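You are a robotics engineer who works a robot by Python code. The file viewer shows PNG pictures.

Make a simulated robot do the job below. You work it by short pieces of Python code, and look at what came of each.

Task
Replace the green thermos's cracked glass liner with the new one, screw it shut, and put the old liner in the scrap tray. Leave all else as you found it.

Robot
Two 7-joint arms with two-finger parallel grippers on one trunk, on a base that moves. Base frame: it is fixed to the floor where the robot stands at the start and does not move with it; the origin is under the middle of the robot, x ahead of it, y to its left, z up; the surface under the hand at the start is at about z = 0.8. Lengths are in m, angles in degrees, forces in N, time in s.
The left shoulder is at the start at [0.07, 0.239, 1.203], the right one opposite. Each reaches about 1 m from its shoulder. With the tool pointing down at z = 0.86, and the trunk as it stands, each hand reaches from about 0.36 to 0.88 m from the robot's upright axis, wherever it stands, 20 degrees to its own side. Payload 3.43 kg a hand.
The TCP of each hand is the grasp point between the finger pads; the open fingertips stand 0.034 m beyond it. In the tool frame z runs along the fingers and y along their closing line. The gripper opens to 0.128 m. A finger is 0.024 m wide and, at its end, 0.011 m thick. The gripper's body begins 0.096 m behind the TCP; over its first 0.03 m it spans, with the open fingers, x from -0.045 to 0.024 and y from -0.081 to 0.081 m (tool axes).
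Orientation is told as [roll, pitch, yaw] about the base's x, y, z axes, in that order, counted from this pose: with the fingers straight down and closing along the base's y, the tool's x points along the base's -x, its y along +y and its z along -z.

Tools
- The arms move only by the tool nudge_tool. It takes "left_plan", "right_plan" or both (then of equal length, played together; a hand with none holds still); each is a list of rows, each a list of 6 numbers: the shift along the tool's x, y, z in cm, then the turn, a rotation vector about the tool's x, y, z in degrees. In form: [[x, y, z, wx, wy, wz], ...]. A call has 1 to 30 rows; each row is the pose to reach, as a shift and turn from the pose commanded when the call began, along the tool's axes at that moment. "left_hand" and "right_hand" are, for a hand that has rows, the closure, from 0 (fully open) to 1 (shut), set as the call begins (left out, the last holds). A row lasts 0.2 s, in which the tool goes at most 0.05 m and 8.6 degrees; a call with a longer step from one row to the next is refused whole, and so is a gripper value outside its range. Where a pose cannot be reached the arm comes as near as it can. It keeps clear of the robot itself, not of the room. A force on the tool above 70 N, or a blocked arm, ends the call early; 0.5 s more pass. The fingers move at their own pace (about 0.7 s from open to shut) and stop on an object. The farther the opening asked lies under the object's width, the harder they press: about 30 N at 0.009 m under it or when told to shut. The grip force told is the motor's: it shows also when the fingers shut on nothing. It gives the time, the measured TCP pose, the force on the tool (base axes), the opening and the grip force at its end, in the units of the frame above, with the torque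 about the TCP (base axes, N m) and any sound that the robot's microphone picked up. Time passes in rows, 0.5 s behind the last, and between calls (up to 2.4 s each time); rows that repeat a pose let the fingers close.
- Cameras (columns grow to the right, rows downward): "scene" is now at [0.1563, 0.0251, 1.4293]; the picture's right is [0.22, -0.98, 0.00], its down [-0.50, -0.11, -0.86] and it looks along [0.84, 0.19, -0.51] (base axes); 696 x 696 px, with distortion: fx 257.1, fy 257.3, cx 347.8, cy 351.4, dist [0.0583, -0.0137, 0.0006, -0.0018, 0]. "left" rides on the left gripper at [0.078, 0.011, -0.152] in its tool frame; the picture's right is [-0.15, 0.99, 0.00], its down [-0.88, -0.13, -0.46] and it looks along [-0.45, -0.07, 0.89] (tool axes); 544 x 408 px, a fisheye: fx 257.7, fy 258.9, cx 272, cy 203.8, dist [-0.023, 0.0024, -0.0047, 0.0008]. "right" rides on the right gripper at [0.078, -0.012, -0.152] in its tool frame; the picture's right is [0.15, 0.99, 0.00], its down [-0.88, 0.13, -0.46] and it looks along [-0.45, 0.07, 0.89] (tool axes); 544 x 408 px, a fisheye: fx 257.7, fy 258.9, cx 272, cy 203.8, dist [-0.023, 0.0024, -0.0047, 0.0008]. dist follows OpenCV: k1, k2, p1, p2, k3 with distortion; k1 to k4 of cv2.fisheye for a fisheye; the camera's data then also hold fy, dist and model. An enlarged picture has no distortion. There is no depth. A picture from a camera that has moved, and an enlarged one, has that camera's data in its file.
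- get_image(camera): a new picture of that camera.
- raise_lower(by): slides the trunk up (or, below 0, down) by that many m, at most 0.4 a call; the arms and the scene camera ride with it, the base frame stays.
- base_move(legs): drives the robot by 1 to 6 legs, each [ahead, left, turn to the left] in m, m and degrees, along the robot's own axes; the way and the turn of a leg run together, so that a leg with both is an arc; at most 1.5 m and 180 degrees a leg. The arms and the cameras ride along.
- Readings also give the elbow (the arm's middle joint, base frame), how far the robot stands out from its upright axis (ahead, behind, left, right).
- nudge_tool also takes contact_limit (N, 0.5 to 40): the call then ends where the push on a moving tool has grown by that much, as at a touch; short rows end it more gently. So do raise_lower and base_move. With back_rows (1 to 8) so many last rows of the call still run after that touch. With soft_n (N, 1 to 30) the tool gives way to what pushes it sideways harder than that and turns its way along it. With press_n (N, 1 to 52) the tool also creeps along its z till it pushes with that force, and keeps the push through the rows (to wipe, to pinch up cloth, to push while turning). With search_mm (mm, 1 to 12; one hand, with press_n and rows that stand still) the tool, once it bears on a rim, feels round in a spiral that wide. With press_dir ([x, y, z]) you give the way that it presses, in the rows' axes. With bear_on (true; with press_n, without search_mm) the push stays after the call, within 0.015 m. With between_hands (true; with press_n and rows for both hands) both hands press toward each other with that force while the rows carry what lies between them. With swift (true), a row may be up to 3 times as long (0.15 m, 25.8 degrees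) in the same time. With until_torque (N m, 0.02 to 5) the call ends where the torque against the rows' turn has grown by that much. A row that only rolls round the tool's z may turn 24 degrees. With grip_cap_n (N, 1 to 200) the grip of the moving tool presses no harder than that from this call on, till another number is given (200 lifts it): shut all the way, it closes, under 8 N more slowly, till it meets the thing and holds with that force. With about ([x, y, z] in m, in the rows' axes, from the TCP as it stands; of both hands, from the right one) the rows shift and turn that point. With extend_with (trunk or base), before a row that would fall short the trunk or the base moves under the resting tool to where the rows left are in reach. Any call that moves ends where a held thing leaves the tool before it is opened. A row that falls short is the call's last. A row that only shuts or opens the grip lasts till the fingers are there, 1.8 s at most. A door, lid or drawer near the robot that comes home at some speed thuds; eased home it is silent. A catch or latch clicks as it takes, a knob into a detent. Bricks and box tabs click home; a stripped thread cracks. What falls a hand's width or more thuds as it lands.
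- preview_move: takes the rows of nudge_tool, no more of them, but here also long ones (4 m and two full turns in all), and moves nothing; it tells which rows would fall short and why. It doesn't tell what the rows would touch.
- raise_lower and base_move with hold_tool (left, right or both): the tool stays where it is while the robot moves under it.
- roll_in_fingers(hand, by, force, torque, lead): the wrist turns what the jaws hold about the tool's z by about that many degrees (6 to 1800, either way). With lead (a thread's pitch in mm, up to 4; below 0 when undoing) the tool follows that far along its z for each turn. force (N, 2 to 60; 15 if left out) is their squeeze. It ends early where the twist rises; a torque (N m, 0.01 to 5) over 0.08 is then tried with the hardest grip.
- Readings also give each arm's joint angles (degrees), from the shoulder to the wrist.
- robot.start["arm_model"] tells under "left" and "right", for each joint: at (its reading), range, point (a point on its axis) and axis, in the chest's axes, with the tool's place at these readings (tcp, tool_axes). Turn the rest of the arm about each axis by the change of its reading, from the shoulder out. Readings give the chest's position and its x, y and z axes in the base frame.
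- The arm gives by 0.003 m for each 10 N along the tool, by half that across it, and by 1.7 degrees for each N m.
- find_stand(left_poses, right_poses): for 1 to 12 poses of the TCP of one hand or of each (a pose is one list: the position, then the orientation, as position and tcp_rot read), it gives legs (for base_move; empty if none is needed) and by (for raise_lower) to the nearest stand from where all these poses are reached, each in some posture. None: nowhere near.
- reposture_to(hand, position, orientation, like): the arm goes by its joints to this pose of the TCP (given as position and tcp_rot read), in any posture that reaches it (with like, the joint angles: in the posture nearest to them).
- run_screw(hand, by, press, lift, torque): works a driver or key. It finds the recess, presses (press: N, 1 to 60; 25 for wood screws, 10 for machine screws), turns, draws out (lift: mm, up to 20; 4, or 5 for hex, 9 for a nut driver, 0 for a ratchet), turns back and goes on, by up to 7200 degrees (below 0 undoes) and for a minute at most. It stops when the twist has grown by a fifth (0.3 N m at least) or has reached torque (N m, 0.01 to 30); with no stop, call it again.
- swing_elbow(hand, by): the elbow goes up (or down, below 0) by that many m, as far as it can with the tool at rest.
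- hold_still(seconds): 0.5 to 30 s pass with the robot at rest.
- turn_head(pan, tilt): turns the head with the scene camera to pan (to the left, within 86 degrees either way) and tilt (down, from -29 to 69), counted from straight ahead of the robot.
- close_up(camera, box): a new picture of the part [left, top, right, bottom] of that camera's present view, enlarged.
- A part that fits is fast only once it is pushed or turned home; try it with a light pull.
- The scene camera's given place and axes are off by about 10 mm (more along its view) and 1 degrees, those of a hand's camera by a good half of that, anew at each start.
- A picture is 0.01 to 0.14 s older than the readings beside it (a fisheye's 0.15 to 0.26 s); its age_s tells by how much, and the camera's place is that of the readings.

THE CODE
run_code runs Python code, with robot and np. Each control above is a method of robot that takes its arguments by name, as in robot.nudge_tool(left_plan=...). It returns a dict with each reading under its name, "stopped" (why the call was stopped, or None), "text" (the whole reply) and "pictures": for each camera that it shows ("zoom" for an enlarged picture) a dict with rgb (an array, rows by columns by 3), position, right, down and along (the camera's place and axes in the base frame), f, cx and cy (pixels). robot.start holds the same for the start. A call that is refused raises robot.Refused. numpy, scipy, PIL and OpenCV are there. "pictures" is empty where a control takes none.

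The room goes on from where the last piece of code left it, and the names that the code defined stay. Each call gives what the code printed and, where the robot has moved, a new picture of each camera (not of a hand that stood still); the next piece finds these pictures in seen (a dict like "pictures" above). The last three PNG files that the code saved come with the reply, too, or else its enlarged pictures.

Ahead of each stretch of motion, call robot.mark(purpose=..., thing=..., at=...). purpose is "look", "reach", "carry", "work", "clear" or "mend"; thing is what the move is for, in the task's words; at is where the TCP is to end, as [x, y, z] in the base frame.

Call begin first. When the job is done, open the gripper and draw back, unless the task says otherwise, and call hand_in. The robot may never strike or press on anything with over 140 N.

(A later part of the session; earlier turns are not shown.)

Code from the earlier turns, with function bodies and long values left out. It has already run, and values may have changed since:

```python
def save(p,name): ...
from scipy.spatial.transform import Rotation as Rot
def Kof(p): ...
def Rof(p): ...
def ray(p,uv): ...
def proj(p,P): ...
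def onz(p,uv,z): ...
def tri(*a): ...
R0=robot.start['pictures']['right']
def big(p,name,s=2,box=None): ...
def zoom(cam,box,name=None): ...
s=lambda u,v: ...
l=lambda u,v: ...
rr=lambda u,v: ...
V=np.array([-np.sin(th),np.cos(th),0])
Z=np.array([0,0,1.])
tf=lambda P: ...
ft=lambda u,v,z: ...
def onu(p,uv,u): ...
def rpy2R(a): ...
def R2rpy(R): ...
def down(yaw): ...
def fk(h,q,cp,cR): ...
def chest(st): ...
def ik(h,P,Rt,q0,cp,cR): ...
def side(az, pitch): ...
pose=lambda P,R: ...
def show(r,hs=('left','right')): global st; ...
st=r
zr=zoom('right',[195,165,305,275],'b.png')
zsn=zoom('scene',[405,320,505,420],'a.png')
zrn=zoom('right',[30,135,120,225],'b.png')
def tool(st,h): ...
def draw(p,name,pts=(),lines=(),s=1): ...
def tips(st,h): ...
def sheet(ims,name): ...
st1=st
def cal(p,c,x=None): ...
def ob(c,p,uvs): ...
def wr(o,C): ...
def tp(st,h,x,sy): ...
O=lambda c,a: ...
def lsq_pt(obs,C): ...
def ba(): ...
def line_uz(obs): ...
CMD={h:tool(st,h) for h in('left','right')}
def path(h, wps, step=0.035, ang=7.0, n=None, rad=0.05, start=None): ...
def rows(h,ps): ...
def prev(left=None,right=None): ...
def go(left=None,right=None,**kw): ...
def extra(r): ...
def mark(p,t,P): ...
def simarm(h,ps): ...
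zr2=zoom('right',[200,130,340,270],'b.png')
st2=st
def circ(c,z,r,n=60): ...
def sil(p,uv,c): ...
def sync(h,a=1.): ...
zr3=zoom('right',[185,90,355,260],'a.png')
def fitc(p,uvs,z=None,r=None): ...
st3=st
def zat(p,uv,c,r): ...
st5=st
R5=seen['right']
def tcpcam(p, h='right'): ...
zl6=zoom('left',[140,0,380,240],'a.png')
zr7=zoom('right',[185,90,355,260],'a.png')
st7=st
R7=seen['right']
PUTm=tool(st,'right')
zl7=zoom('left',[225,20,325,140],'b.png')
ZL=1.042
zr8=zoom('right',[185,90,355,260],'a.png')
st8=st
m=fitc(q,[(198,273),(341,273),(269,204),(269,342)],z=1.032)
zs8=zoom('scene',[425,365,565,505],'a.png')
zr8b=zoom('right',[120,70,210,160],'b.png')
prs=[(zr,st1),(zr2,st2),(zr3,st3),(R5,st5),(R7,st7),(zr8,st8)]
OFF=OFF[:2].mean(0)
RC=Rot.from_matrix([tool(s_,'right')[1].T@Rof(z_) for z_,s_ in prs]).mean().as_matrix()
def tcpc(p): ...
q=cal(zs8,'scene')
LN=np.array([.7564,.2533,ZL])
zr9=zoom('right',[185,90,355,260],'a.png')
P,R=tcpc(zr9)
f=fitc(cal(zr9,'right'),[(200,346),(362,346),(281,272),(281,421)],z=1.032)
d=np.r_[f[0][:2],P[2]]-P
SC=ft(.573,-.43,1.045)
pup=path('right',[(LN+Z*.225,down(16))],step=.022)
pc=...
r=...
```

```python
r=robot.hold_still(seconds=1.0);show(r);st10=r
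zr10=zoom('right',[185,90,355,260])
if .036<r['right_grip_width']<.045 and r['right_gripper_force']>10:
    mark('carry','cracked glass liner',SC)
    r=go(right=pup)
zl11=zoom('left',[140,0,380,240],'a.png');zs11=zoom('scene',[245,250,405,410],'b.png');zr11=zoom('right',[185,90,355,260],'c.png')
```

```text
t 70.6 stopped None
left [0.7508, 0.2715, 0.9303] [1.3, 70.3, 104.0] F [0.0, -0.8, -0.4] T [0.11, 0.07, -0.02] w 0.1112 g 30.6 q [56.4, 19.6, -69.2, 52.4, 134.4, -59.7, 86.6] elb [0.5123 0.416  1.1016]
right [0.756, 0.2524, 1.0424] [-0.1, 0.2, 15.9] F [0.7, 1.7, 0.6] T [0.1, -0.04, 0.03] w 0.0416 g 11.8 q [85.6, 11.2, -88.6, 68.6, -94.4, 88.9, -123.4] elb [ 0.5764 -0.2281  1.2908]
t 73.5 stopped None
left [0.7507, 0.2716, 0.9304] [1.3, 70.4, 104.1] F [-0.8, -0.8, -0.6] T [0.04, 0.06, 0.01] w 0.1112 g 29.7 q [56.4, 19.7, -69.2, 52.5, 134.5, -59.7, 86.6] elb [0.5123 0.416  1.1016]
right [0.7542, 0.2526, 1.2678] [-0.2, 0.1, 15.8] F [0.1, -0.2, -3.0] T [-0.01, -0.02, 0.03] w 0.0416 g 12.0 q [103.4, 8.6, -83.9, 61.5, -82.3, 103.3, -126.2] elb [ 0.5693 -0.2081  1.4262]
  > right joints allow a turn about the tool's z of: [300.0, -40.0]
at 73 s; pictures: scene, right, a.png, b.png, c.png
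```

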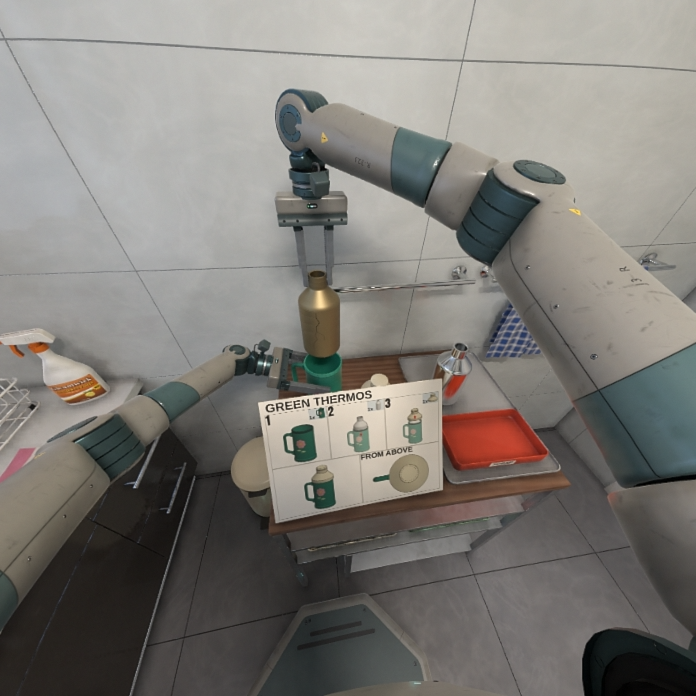

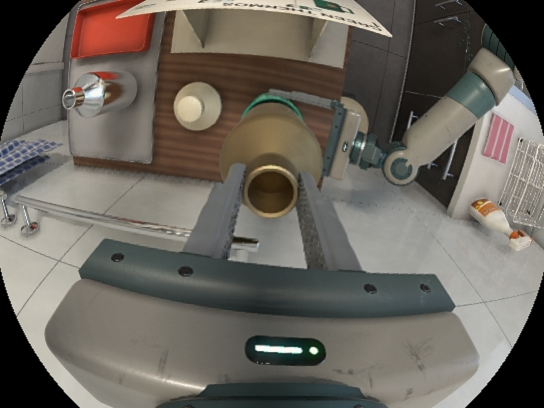

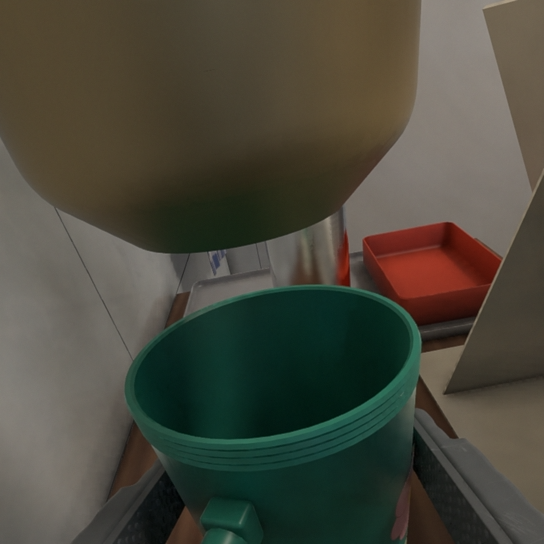

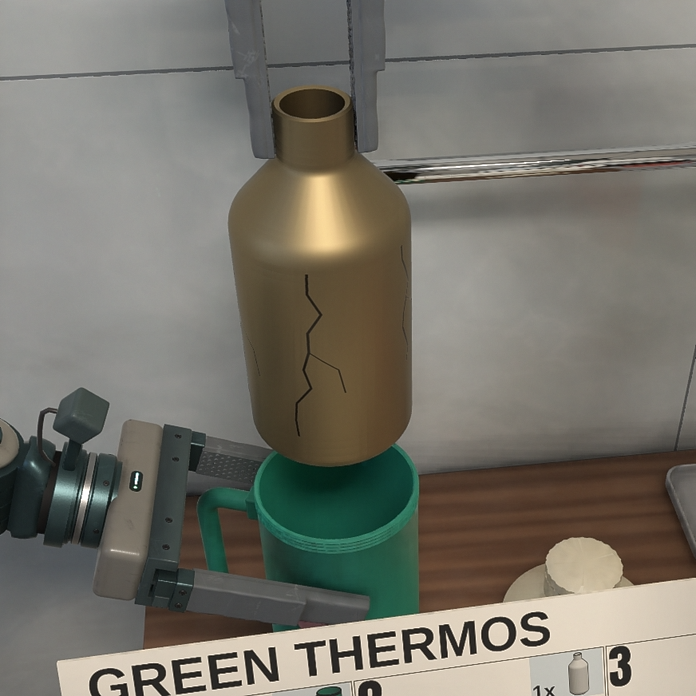

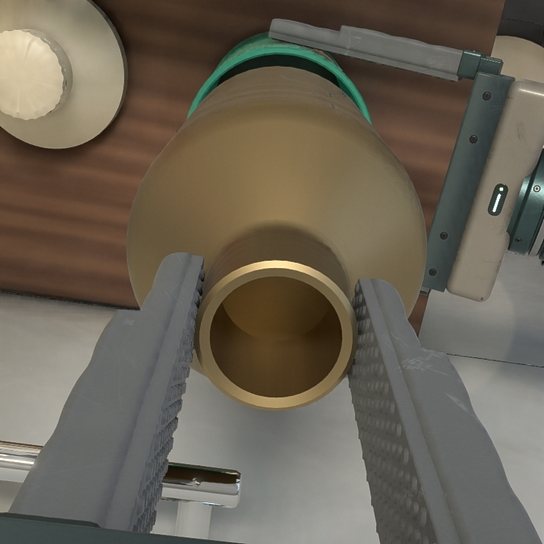

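```python
st11=st;R11=seen['right'];zn11=zoom('right',[55,50,145,140],'c.png')
r=go(right=pc)
sync('right',.7)
r=go(right=path('right',[(SC-Z*.012,down(0))],step=.003),contact_limit=3)
zs12=zoom('scene',[425,365,565,505],'a.png');zr12=zoom('right',[150,40,390,280],'b.png')
```

```text
t 79.0 stopped None
left [0.7515, 0.2698, 0.93] [1.3, 70.3, 104.2] F [-0.8, -0.3, 1.9] T [0.1, 0.03, -0.02] w 0.1112 g 29.4 q [56.4, 19.4, -69.0, 51.6, 134.6, -60.1, 86.1] elb [0.5144 0.419  1.1019]
right [0.6665, -0.2577, 1.0657] [0.2, -0.1, 0.0] F [-0.5, 0.5, -3.2] T [0.03, 0.01, -0.02] w 0.0416 g 12.4 q [103.4, 77.9, -108.7, 112.4, -89.7, 83.3, -130.9] elb [ 0.2658 -0.5862  1.3433]
  > right joints allow a turn about the tool's z of: [300.0, -40.0]
t 81.6 stopped stopped in row 10 (right hand): the force on the tool changed by as much as was asked; the commanded pose now lies on the row's line, as far along as the tool got
left [0.7514, 0.2699, 0.9299] [1.3, 70.3, 104.2] F [0.6, -0.3, 1.3] T [0.07, 0.04, 0.0] w 0.1112 g 29.9 q [56.4, 19.4, -69.0, 51.6, 134.6, -60.1, 86.1] elb [0.5144 0.419  1.1019]
right [0.6681, -0.2529, 1.0446] [-0.1, 0.1, -0.5] F [-0.3, -0.3, -1.8] T [0.0, -0.05, 0.0] w 0.0416 g 12.1 q [100.9, 76.9, -109.3, 111.9, -91.2, 81.0, -129.8] elb [ 0.272  -0.5798  1.3376]
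  > right joints allow a turn about the tool's z of: [300.0, -40.0]
  > stopped in row 10 (right hand): the force on the tool changed by as much as was asked; the commanded pose now lies on the row's line, as far along as the tool got
at 82 s; pictures: scene, right, c.png, a.png, b.png
```

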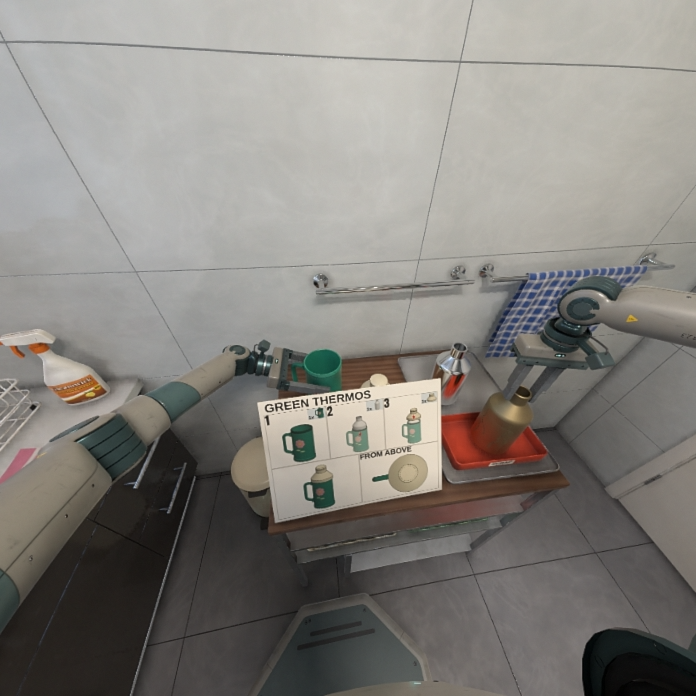

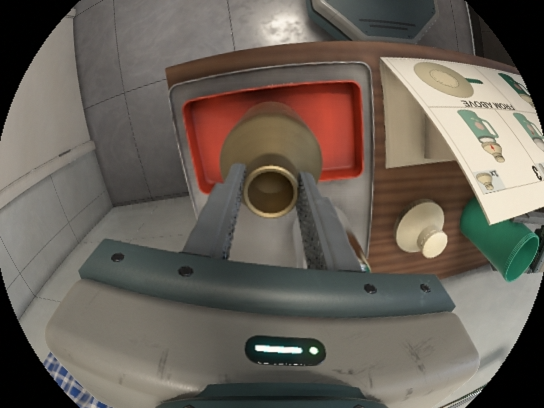

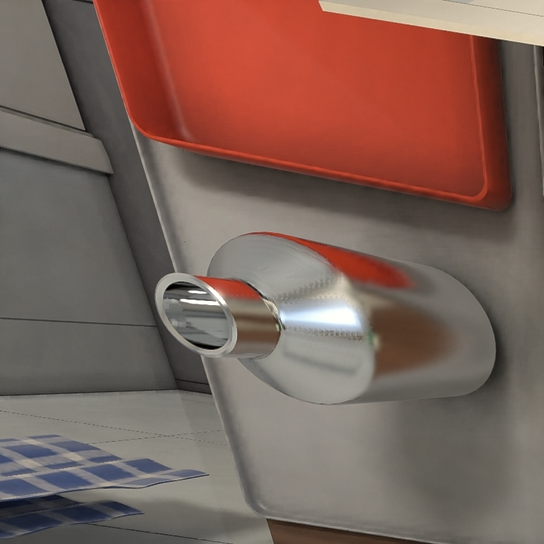

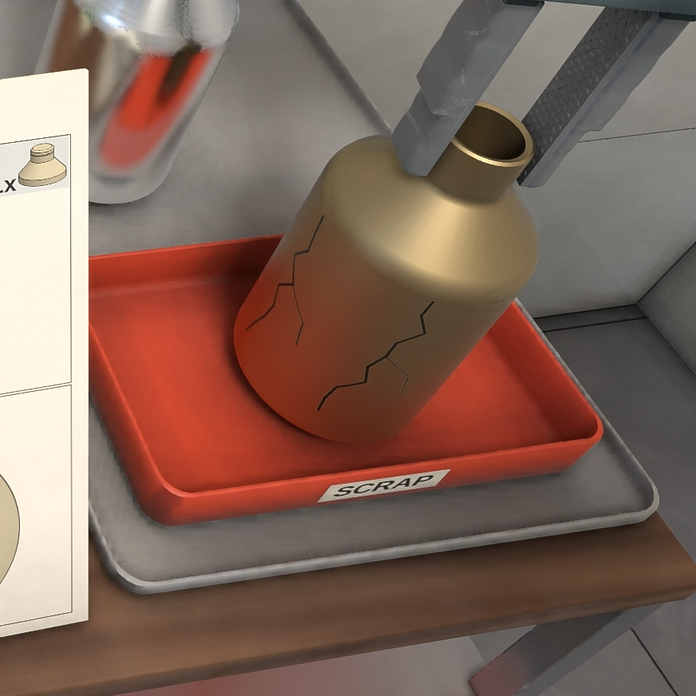

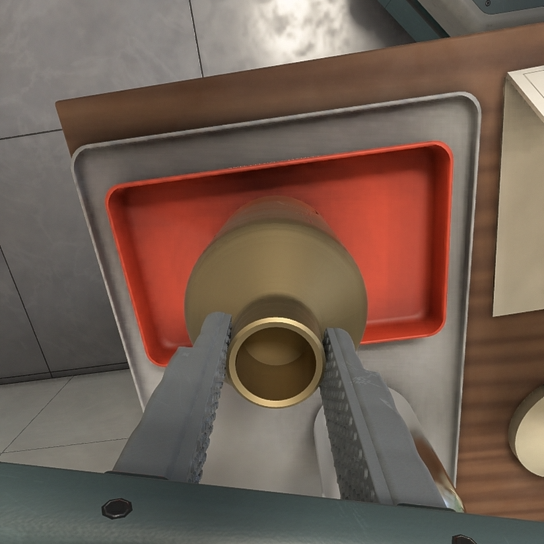

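```python
st12=st
print(tri((cal(zn11,'right'),(196,315)),(cal(zsn,'scene'),(393,189)),(cal(zrn,'right'),(151,378)),(cal(zl6,'left'),(290,100))))
NW=np.array([.817,-.1378,0])
P0_,R0c=CMD['right']
mark('clear','cracked glass liner',np.r_[P0_[:2],1.11])
r=go(right=[CMD['right']],right_hand=.44)
if r['right_grip_width']>.06:
    mark('reach','new liner',NW+Z*1.042)
    r=go(right=path('right',[(np.r_[P0_[:2],1.118],down(0)),(NW+Z*1.118,down(0)),(NW+Z*1.078,down(0))]))
zr13=zoom('right',[185,90,355,260],'a.png');zs13=zoom('scene',[410,300,570,460],'b.png');zl13=zoom('left',[250,10,320,80],'c.png')
```

```text
(array([ 0.8197, -0.1413,  1.0282]), [0.0018, 0.0022, 0.0005, 0.0019])
t 82.1 stopped None
left [0.7514, 0.2699, 0.9299] [1.3, 70.3, 104.2] F [1.0, -1.1, 1.3] T [0.03, -0.05, 0.0] w 0.1112 g 30.1 q [56.4, 19.4, -69.1, 51.6, 134.6, -60.1, 86.2] elb [0.5144 0.419  1.1019]
right [0.6675, -0.2512, 1.0442] [0.0, 0.1, -0.5] F [-0.3, 0.5, 0.2] T [0.02, -0.01, 0.01] w 0.0718 g 0.0 q [100.8, 77.0, -109.3, 112.0, -91.2, 80.9, -129.8] elb [ 0.272  -0.5798  1.3376]
  > right joints allow a turn about the tool's z of: [300.0, -40.0]
t 84.7 stopped None
left [0.7515, 0.27, 0.9299] [1.3, 70.3, 104.2] F [1.5, -0.5, 1.5] T [0.04, 0.03, 0.05] w 0.1112 g 29.6 q [56.4, 19.5, -69.1, 52.0, 134.6, -59.9, 86.3] elb [0.5136 0.4165 1.1054]
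right [0.8147, -0.1361, 1.0768] [-0.1, 0.3, 0.1] F [-1.3, 0.0, -0.4] T [-0.02, -0.02, -0.02] w 0.0718 g 0.0 q [99.0, 52.0, -105.8, 83.8, -83.5, 82.0, -134.4] elb [ 0.4374 -0.4934  1.3597]
  > right joints allow a turn about the tool's z of: [310.0, -30.0]
at 85 s; pictures: scene, right, a.png, b.png, c.png
```

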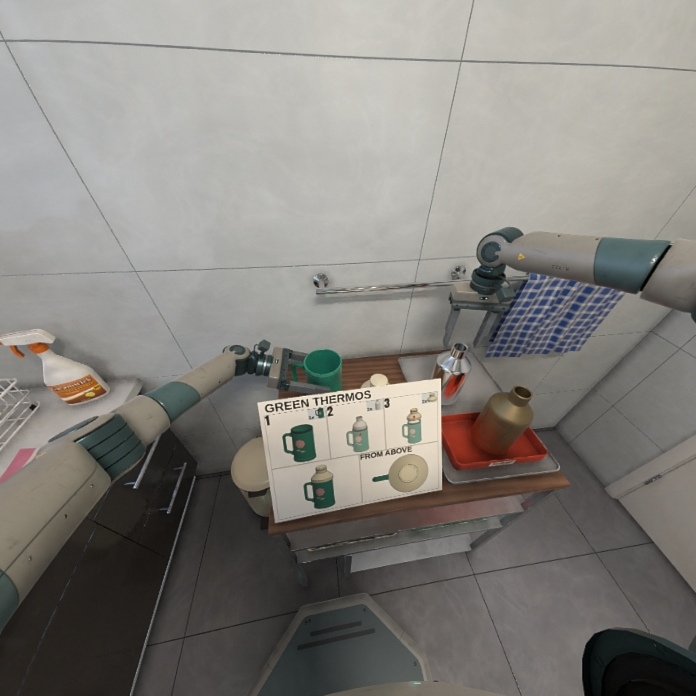

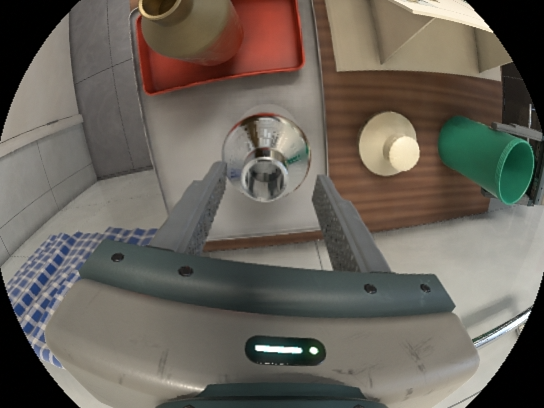

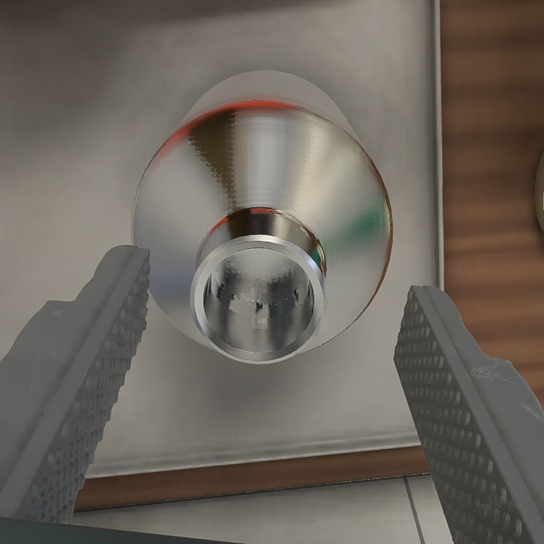

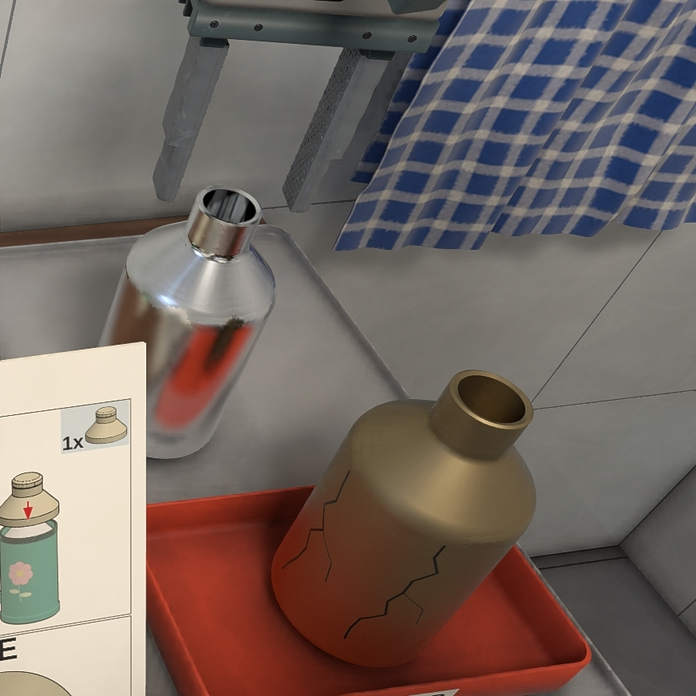

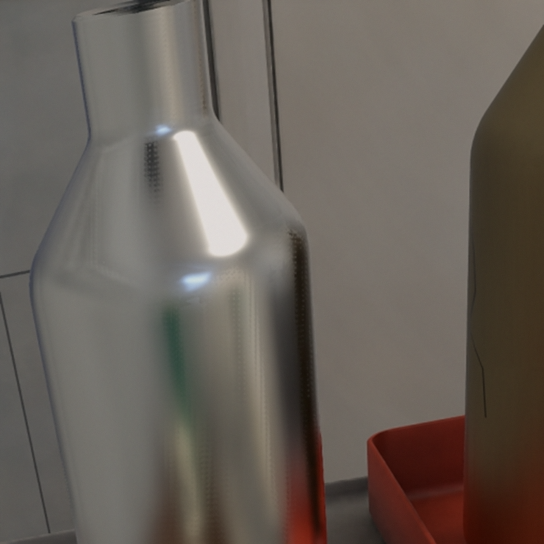

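```python
st13=st;q=cal(zr13,'right');P,R=tcpc(zr13)
uv=[(190,300),(327,300),(259,235),(259,364)]
print(P,R2rpy(R));print(fitc(q,uv,z=1.031),fitc(q,uv,r=.0206))
big(zr13,'a.png',4,(170,190,350,380))
```

```text
[ 0.8154 -0.1376  1.077 ] [-0.0979  0.1652  0.0847]
(array([ 0.8195, -0.1423,  0.0203]), 6e-05) (array([ 0.8204, -0.1422,  1.0285]), 6e-05)
at 85 s; pictures: a.png
```

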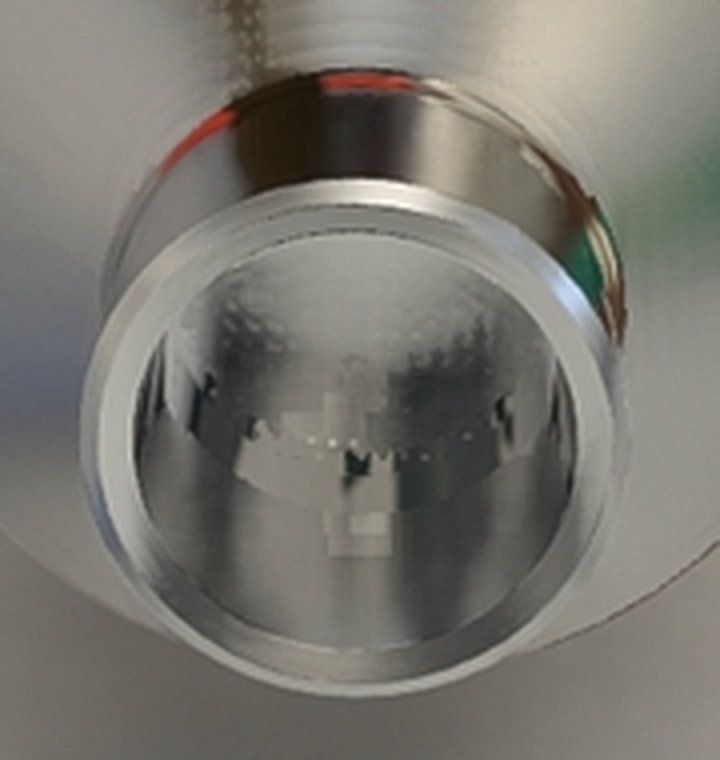

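```python
CMD['right']=(P,Rot.from_matrix([R,down(0)]).mean().as_matrix())
NW=np.array([.820,-.1422,1.0405])
r=go(right=path('right',[(NW+Z*.024,down(0)),(NW,down(0))],step=.012),right_hand=.55)
zr14=zoom('right',[185,90,355,260],'a.png');print(tcpc(zr14)[0])
```

```text
t 86.3 stopped None
left [0.7515, 0.27, 0.9299] [1.3, 70.3, 104.2] F [0.1, -0.1, 1.1] T [0.09, 0.09, -0.1] w 0.1112 g 29.9 q [56.4, 19.5, -69.1, 52.0, 134.6, -59.9, 86.3] elb [0.5136 0.4165 1.1054]
right [0.8203, -0.1427, 1.0413] [0.2, 0.0, 0.1] F [1.0, -0.8, 0.6] T [0.01, 0.0, -0.03] w 0.0565 g 0.0 q [95.5, 51.8, -105.9, 82.1, -85.0, 78.7, -135.7] elb [ 0.4373 -0.4925  1.3429]
  > right joints allow a turn about the tool's z of: [310.0, -30.0]
[ 0.8211 -0.1426  1.0414]
at 86 s; pictures: scene, right, a.png
```

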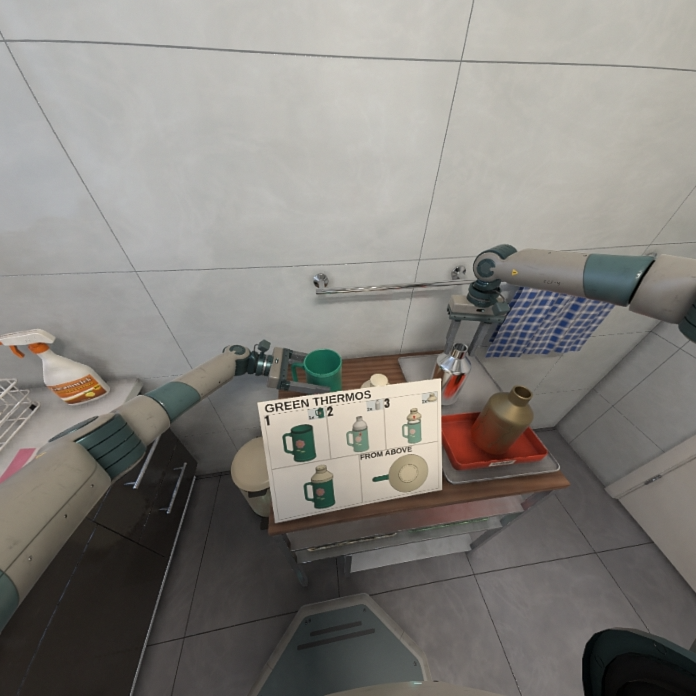

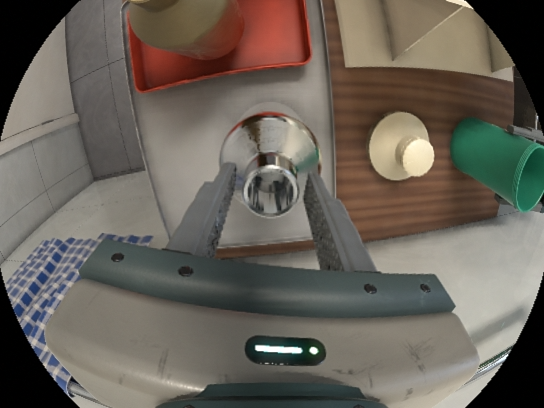

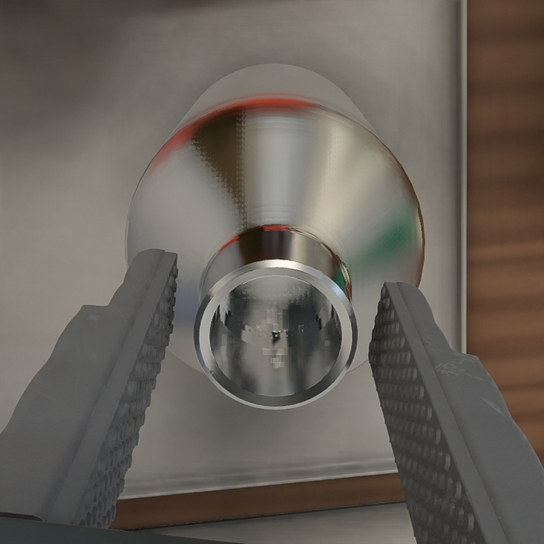

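```python
r=go(right=[CMD['right']],right_hand=1,grip_cap_n=14)
if r['right_gripper_force']<10: r=robot.hold_still(seconds=.6);show(r)
zr15=zoom('right',[185,90,355,260])
CS=np.array([.7560,.2533,0])
pn=path('right',[(NW+Z*.10,down(-8)),(ft(.775,-.22,1.25),down(-50)),(CS-V*.085+Z*1.26,down(-74))],step=.035)
simarm('right',pn);prev(right=pn)
if .036<r['right_grip_width']<.045 and r['right_gripper_force']>10:
    mark('carry','new liner',CS+Z*1.042)
    r=go(right=pn)
zr16=zoom('right',[190,10,380,200],'a.png');zl16=zoom('left',[140,0,380,240],'b.png');zs16=zoom('scene',[265,250,425,410],'c.png')
```

```text
t 88.1 stopped None
left [0.7516, 0.27, 0.9299] [1.3, 70.3, 104.2] F [1.0, -0.1, 1.9] T [0.09, 0.04, -0.06] w 0.1112 g 30.2 q [56.4, 19.5, -69.1, 52.0, 134.6, -59.9, 86.3] elb [0.5136 0.4165 1.1054]
right [0.82, -0.1434, 1.0424] [-0.1, -0.2, 0.2] F [0.0, -0.1, 0.4] T [0.01, -0.05, 0.02] w 0.0411 g 11.6 q [95.6, 51.9, -106.0, 82.5, -85.3, 78.6, -135.2] elb [ 0.4382 -0.491   1.3443]
  > right joints allow a turn about the tool's z of: [310.0, -30.0]
0 [  97.   51. -106.   81.  -84.   80. -134.] 0.0 elb [ 0.4412 -0.492   1.3471] card 0.185
3 [ 104.   50. -104.   81.  -81.   89. -122.] 0.0 elb [ 0.4438 -0.4835  1.3892] card 0.197
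6 [ 109.   42. -103.   80.  -77.   92.  -95.] 0.0 elb [ 0.4718 -0.4443  1.4234] card 0.213
9 [ 112.   34. -103.   76.  -72.   94.  -71.] 0.0 elb [ 0.5011 -0.3894  1.4542] card 0.249
12 [ 112.   22. -103.   70.  -70.   92.  -51.] 0.0 elb [ 0.5335 -0.3127  1.4673] card 0.264
14 [ 112.   17. -104.   66.  -68.   92.  -43.] 0.0 elb [ 0.5443 -0.2737  1.4706] card 0.27
every row is in reach
t 92.2 stopped None
left [0.7521, 0.2707, 0.9289] [1.3, 70.4, 104.0] F [1.1, 0.4, 2.7] T [0.04, 0.02, -0.03] w 0.1112 g 30.0 q [56.4, 19.6, -69.1, 52.3, 134.5, -59.8, 86.4] elb [0.5136 0.4165 1.1054]
right [0.7788, 0.1701, 1.2598] [0.2, 0.3, -73.5] F [-0.3, -1.6, -3.5] T [-0.01, 0.01, -0.01] w 0.0411 g 11.7 q [111.9, 18.4, -102.3, 69.1, -69.1, 92.3, -42.4] elb [ 0.5407 -0.2806  1.4724]
  > right joints allow a turn about the tool's z of: [230.0, -130.0]
at 92 s; pictures: scene, right, a.png, b.png, c.png
```

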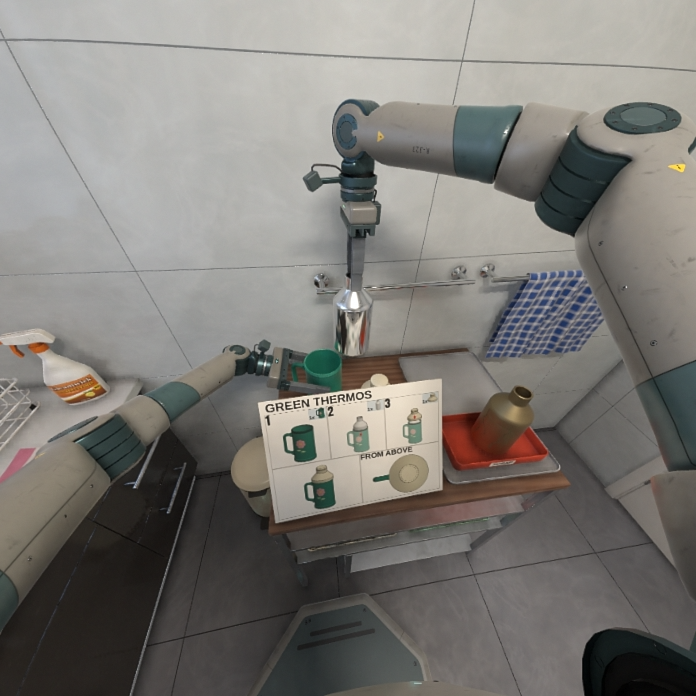

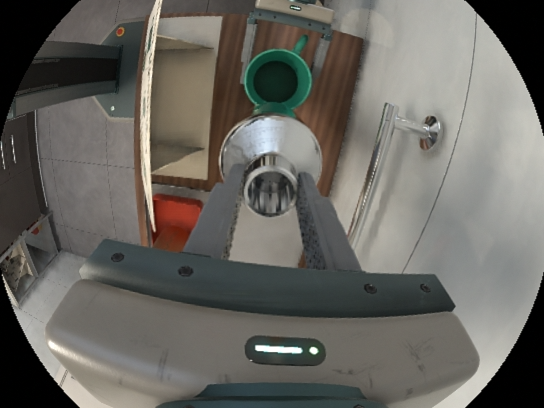

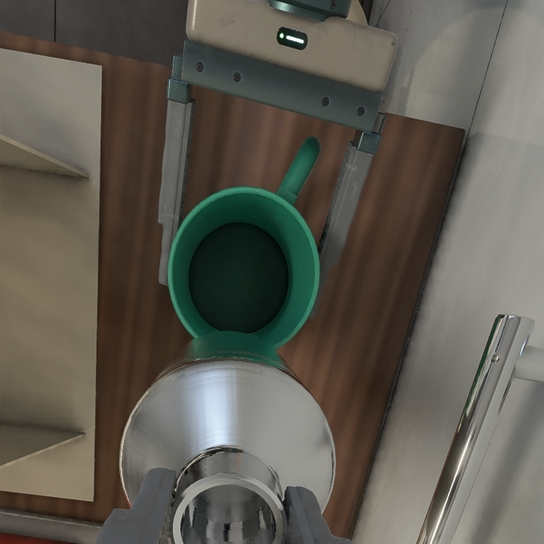

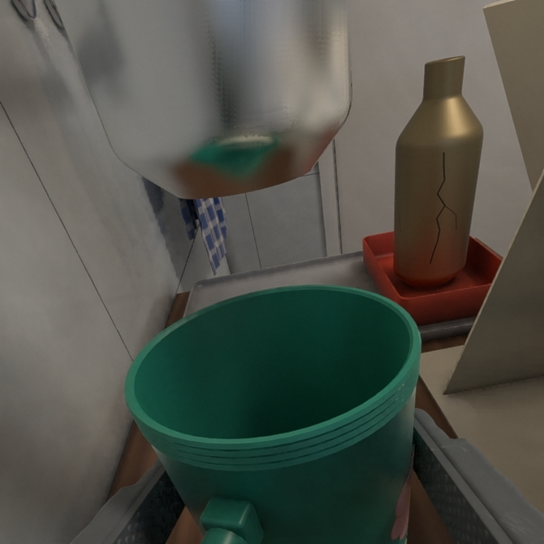

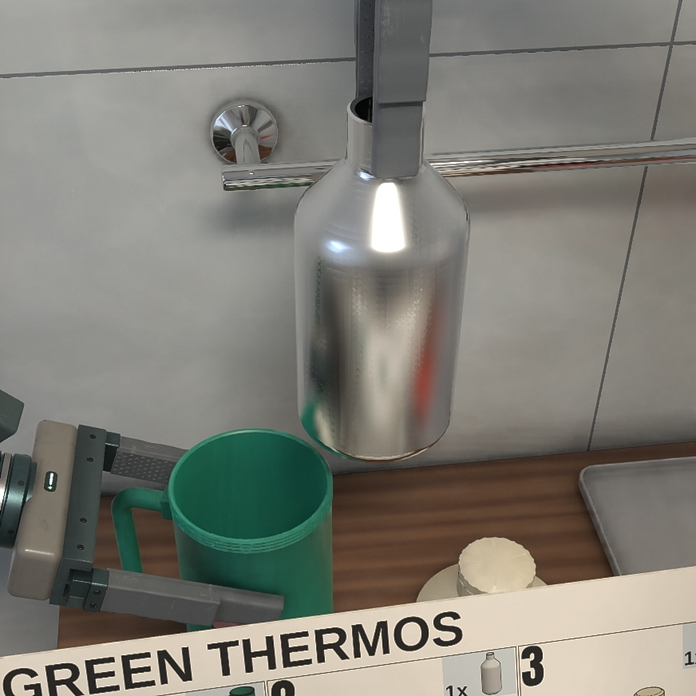

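```python
def axis2(views):
    # views: (pic, uv_left, uv_right) silhouettes of an upright cylinder -> centre, radii
    A=[];b=[];H=[]
    for p,a,c in views:
        d1=ray(p,a)[:2];d2=ray(p,c)[:2];d1/=np.linalg.norm(d1);d2/=np.linalg.norm(d2);m=d1+d2;m/=np.linalg.norm(m);n=np.array([-m[1],m[0]]);A.append(n);b.append(n@p['position'][:2]);H.append((p['position'][:2],abs(n@d1)))
    x=np.linalg.lstsq(np.array(A),np.array(b),rcond=None)[0];return x,[round(float(np.linalg.norm(x-P)*s_),4) for P,s_ in H]
ql,qs=cal(zl16,'left'),cal(zs16,'scene')
cc=axis2([(ql,(125,392),(421,338)),(qs,(168,490),(333,485))]);lb=axis2([(ql,(107,141),(352,90)),(qs,(299,405),(451,405))]);print(cc,lb)
print('upper',axis2([(ql,(58,0),(347,0)),(qs,(294,230),(470,225))]))
P,R=tcpc(zr16);print(P,R2rpy(R),fitc(cal(zr16,'right'),[(168,275),(243,187),(320,268),(288,341),(193,336)],z=.984))
CMD['right']=(P,Rot.from_matrix([R,R,down(-74)]).mean().as_matrix())
r=go(right=path('right',[(CS+Z*1.256,down(-74)),(CS+Z*1.234,down(-74))],step=.022))
zl17=zoom('left',[140,0,380,240],'a.png');zs17=zoom('scene',[260,275,385,400],'b.png');zr17=zoom('right',[185,60,355,230],'c.png');print(tcpc(zr17)[0])
```

```text
(array([0.7558, 0.2534]), [0.0531, 0.0555]) (array([0.78 , 0.173]), [0.0499, 0.0494])
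upper (array([0.7795, 0.172 ]), [0.0489, 0.0501])
[0.7776 0.1706 1.2605] [  0.113    0.1272 -73.5954] (array([0.7553, 0.2505, 0.055 ]), 0.00015)
t 94.0 stopped None
left [0.7519, 0.271, 0.9289] [1.3, 70.4, 103.9] F [-0.5, -0.9, 2.0] T [-0.14, -0.03, 0.01] w 0.1112 g 30.0 q [56.3, 19.6, -69.1, 52.2, 134.5, -59.8, 86.4] elb [0.5136 0.4165 1.1054]
right [0.7579, 0.255, 1.2355] [0.0, -0.4, -73.9] F [-0.1, -0.6, -3.3] T [0.0, -0.02, -0.02] w 0.0411 g 11.5 q [109.7, 8.5, -103.0, 63.0, -68.6, 90.3, -38.4] elb [ 0.5573 -0.2093  1.4606]
  > right joints allow a turn about the tool's z of: [230.0, -130.0]
[0.7559 0.2566 1.236 ]
at 94 s; pictures: scene, right, a.png, b.png, c.png
```

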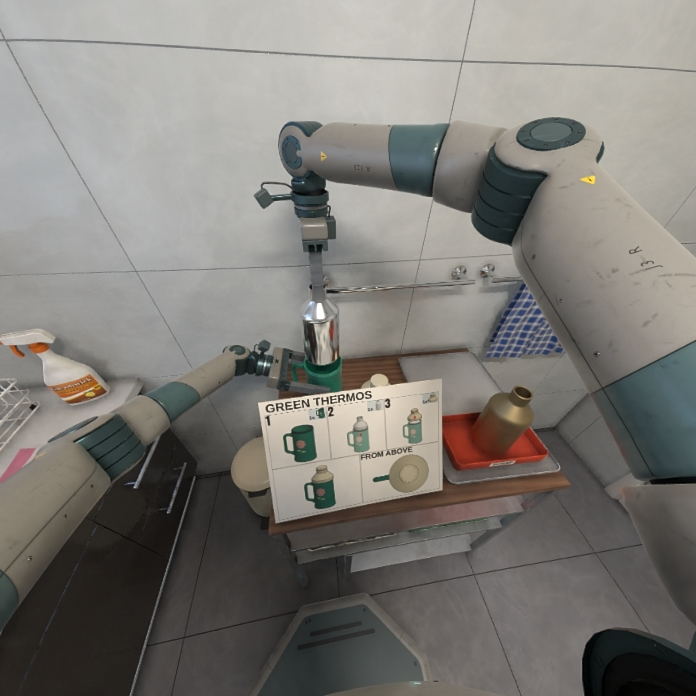

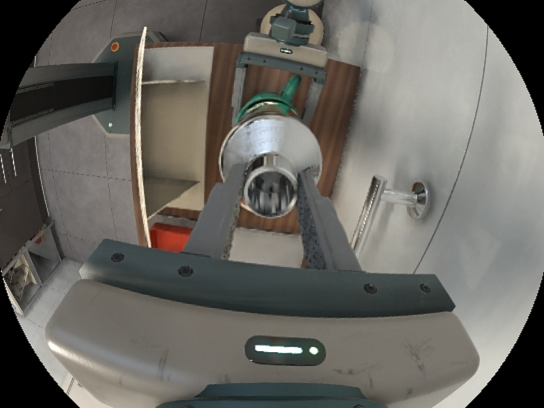

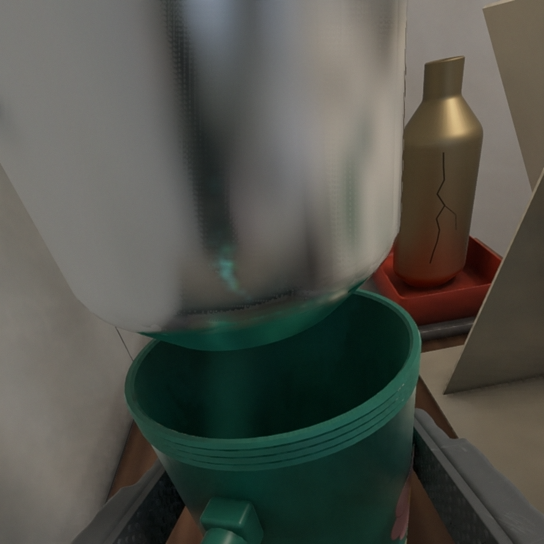

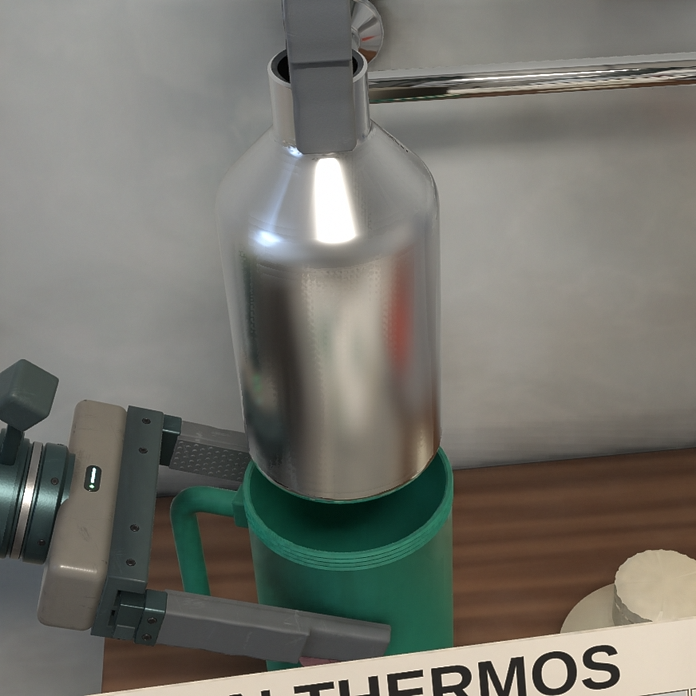

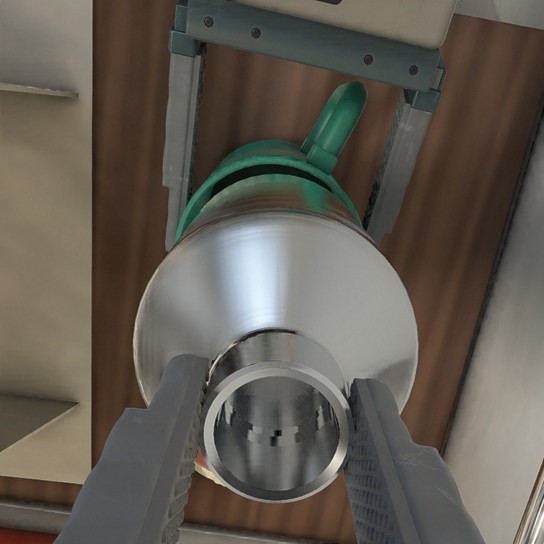

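```python
ql,qs=cal(zl17,'left'),cal(zs17,'scene')
cc=axis2([(ql,(125,392),(421,338)),(qs,(243,483),(454,473))]);lb=axis2([(ql,(70,288),(401,215)),(qs,(248,440),(441,430))]);print(cc,lb,lb[0]-cc[0])
print('mid',axis2([(ql,(0,166),(407,0)),(qs,(237,350),(441,340))]))
print('upper',axis2([(ql,(0,166),(407,0)),(qs,(216,210),(440,205))]))
big(zs17,'a.png',3,(200,330,480,590))
```

```text
(array([0.7557, 0.2532]), [0.0533, 0.0553]) (array([0.759 , 0.2547]), [0.0489, 0.0496]) [0.0033 0.0014]
mid (array([0.7593, 0.2542]), [0.0492, 0.0496])
upper (array([0.7591, 0.2546]), [0.0491, 0.0502])
at 94 s; pictures: a.png
```

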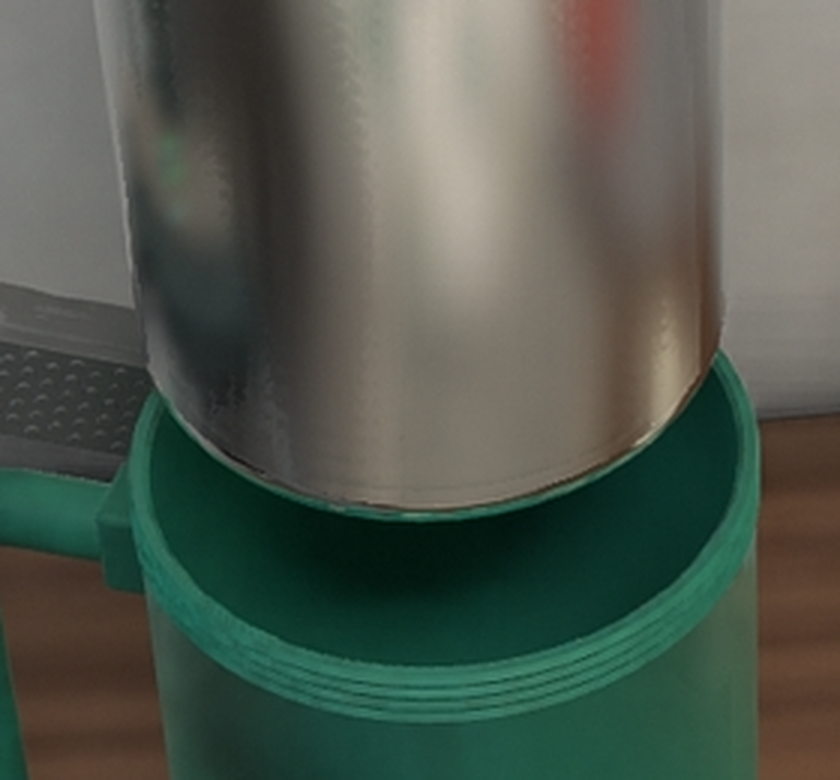

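```python
CMD['right']=(CS+np.array([.0033,.0014,1.2355]),CMD['right'][1])
r=go(right=path('right',[(CS+Z*1.226,down(-74)),(CS+Z*1.15,down(-74))],step=.006,rad=.004),contact_limit=4)
zl18=zoom('left',[140,0,380,240],'a.png');zs18=zoom('scene',[260,275,385,400],'b.png')
```

```text
t 98.4 stopped None
left [0.7519, 0.2711, 0.9289] [1.3, 70.4, 104.0] F [-0.2, 0.1, 1.5] T [-0.03, -0.02, 0.01] w 0.1112 g 29.9 q [56.3, 19.6, -69.1, 52.2, 134.5, -59.8, 86.3] elb [0.5136 0.4165 1.1054]
right [0.7544, 0.2516, 1.15] [-0.1, 0.0, -74.0] F [1.3, 1.2, -2.5] T [0.1, -0.07, -0.02] w 0.0411 g 11.4 q [103.8, 10.4, -105.0, 68.9, -73.0, 83.4, -35.0] elb [ 0.5687 -0.2254  1.4192]
  > right joints allow a turn about the tool's z of: [220.0, -130.0]
at 98 s; pictures: scene, right, a.png, b.png
```

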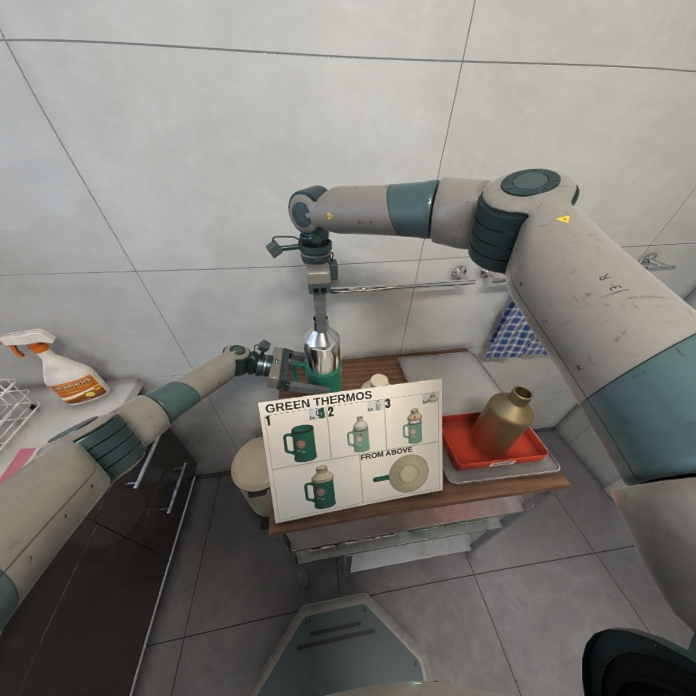

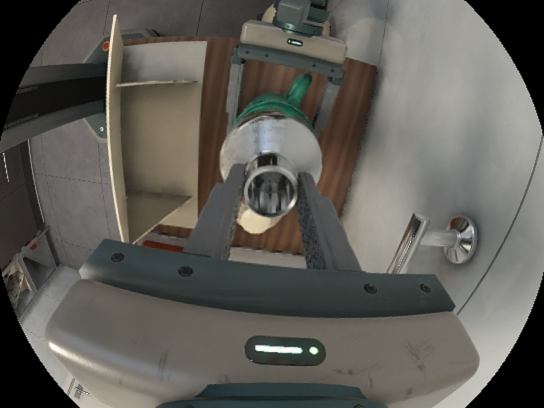

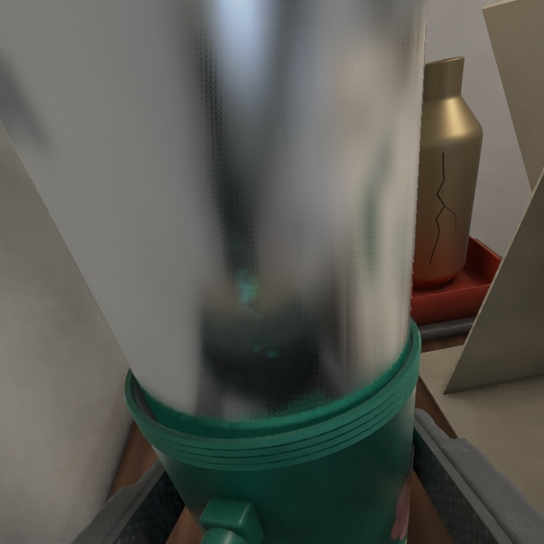

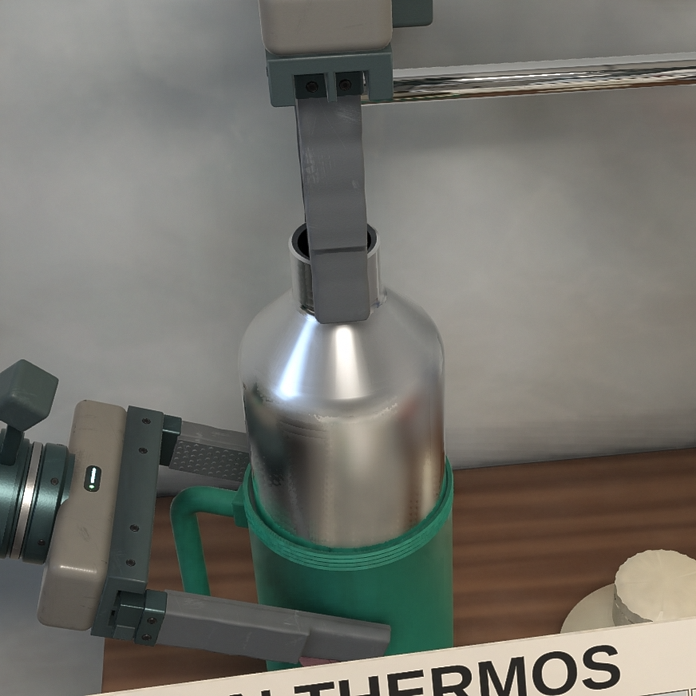

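```python
CMD['right']=(CMD['right'][0]-np.array([.0012,.0008,0]),CMD['right'][1])
ps=path('right',[(CS+Z*1.14,down(-74)),(CS+Z*1.055,down(-74))],step=.007,rad=.004)
ps+=[(CS+Z*z,down(-74)) for z in np.arange(1.052,1.033,-.003)]
r=go(right=ps,contact_limit=4)
zl19=zoom('left',[140,0,380,240],'a.png');zs19=zoom('scene',[270,310,370,410],'b.png');zr19=zoom('right',[185,90,355,260],'c.png')
```

```text
t 104.1 stopped stopped in row 21 (right hand): the force on the tool changed by as much as was asked; the commanded pose now lies on the row's line, as far along as the tool got
left [0.7518, 0.2712, 0.9289] [1.3, 70.4, 104.0] F [-0.1, -1.6, 1.1] T [-0.01, 0.01, -0.01] w 0.1112 g 29.5 q [56.4, 19.6, -69.1, 52.3, 134.5, -59.7, 86.4] elb [0.5136 0.4165 1.1054]
right [0.755, 0.2523, 1.0426] [0.0, -0.1, -74.0] F [-0.2, 0.3, -2.3] T [0.02, 0.02, -0.04] w 0.0411 g 11.8 q [96.4, 9.7, -109.2, 69.0, -77.7, 75.4, -34.0] elb [ 0.5785 -0.2186  1.3612]
  > right joints allow a turn about the tool's z of: [220.0, -130.0]
  > stopped in row 21 (right hand): the force on the tool changed by as much as was asked; the commanded pose now lies on the row's line, as far along as the tool got
at 104 s; pictures: scene, right, a.png, b.png, c.png
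```

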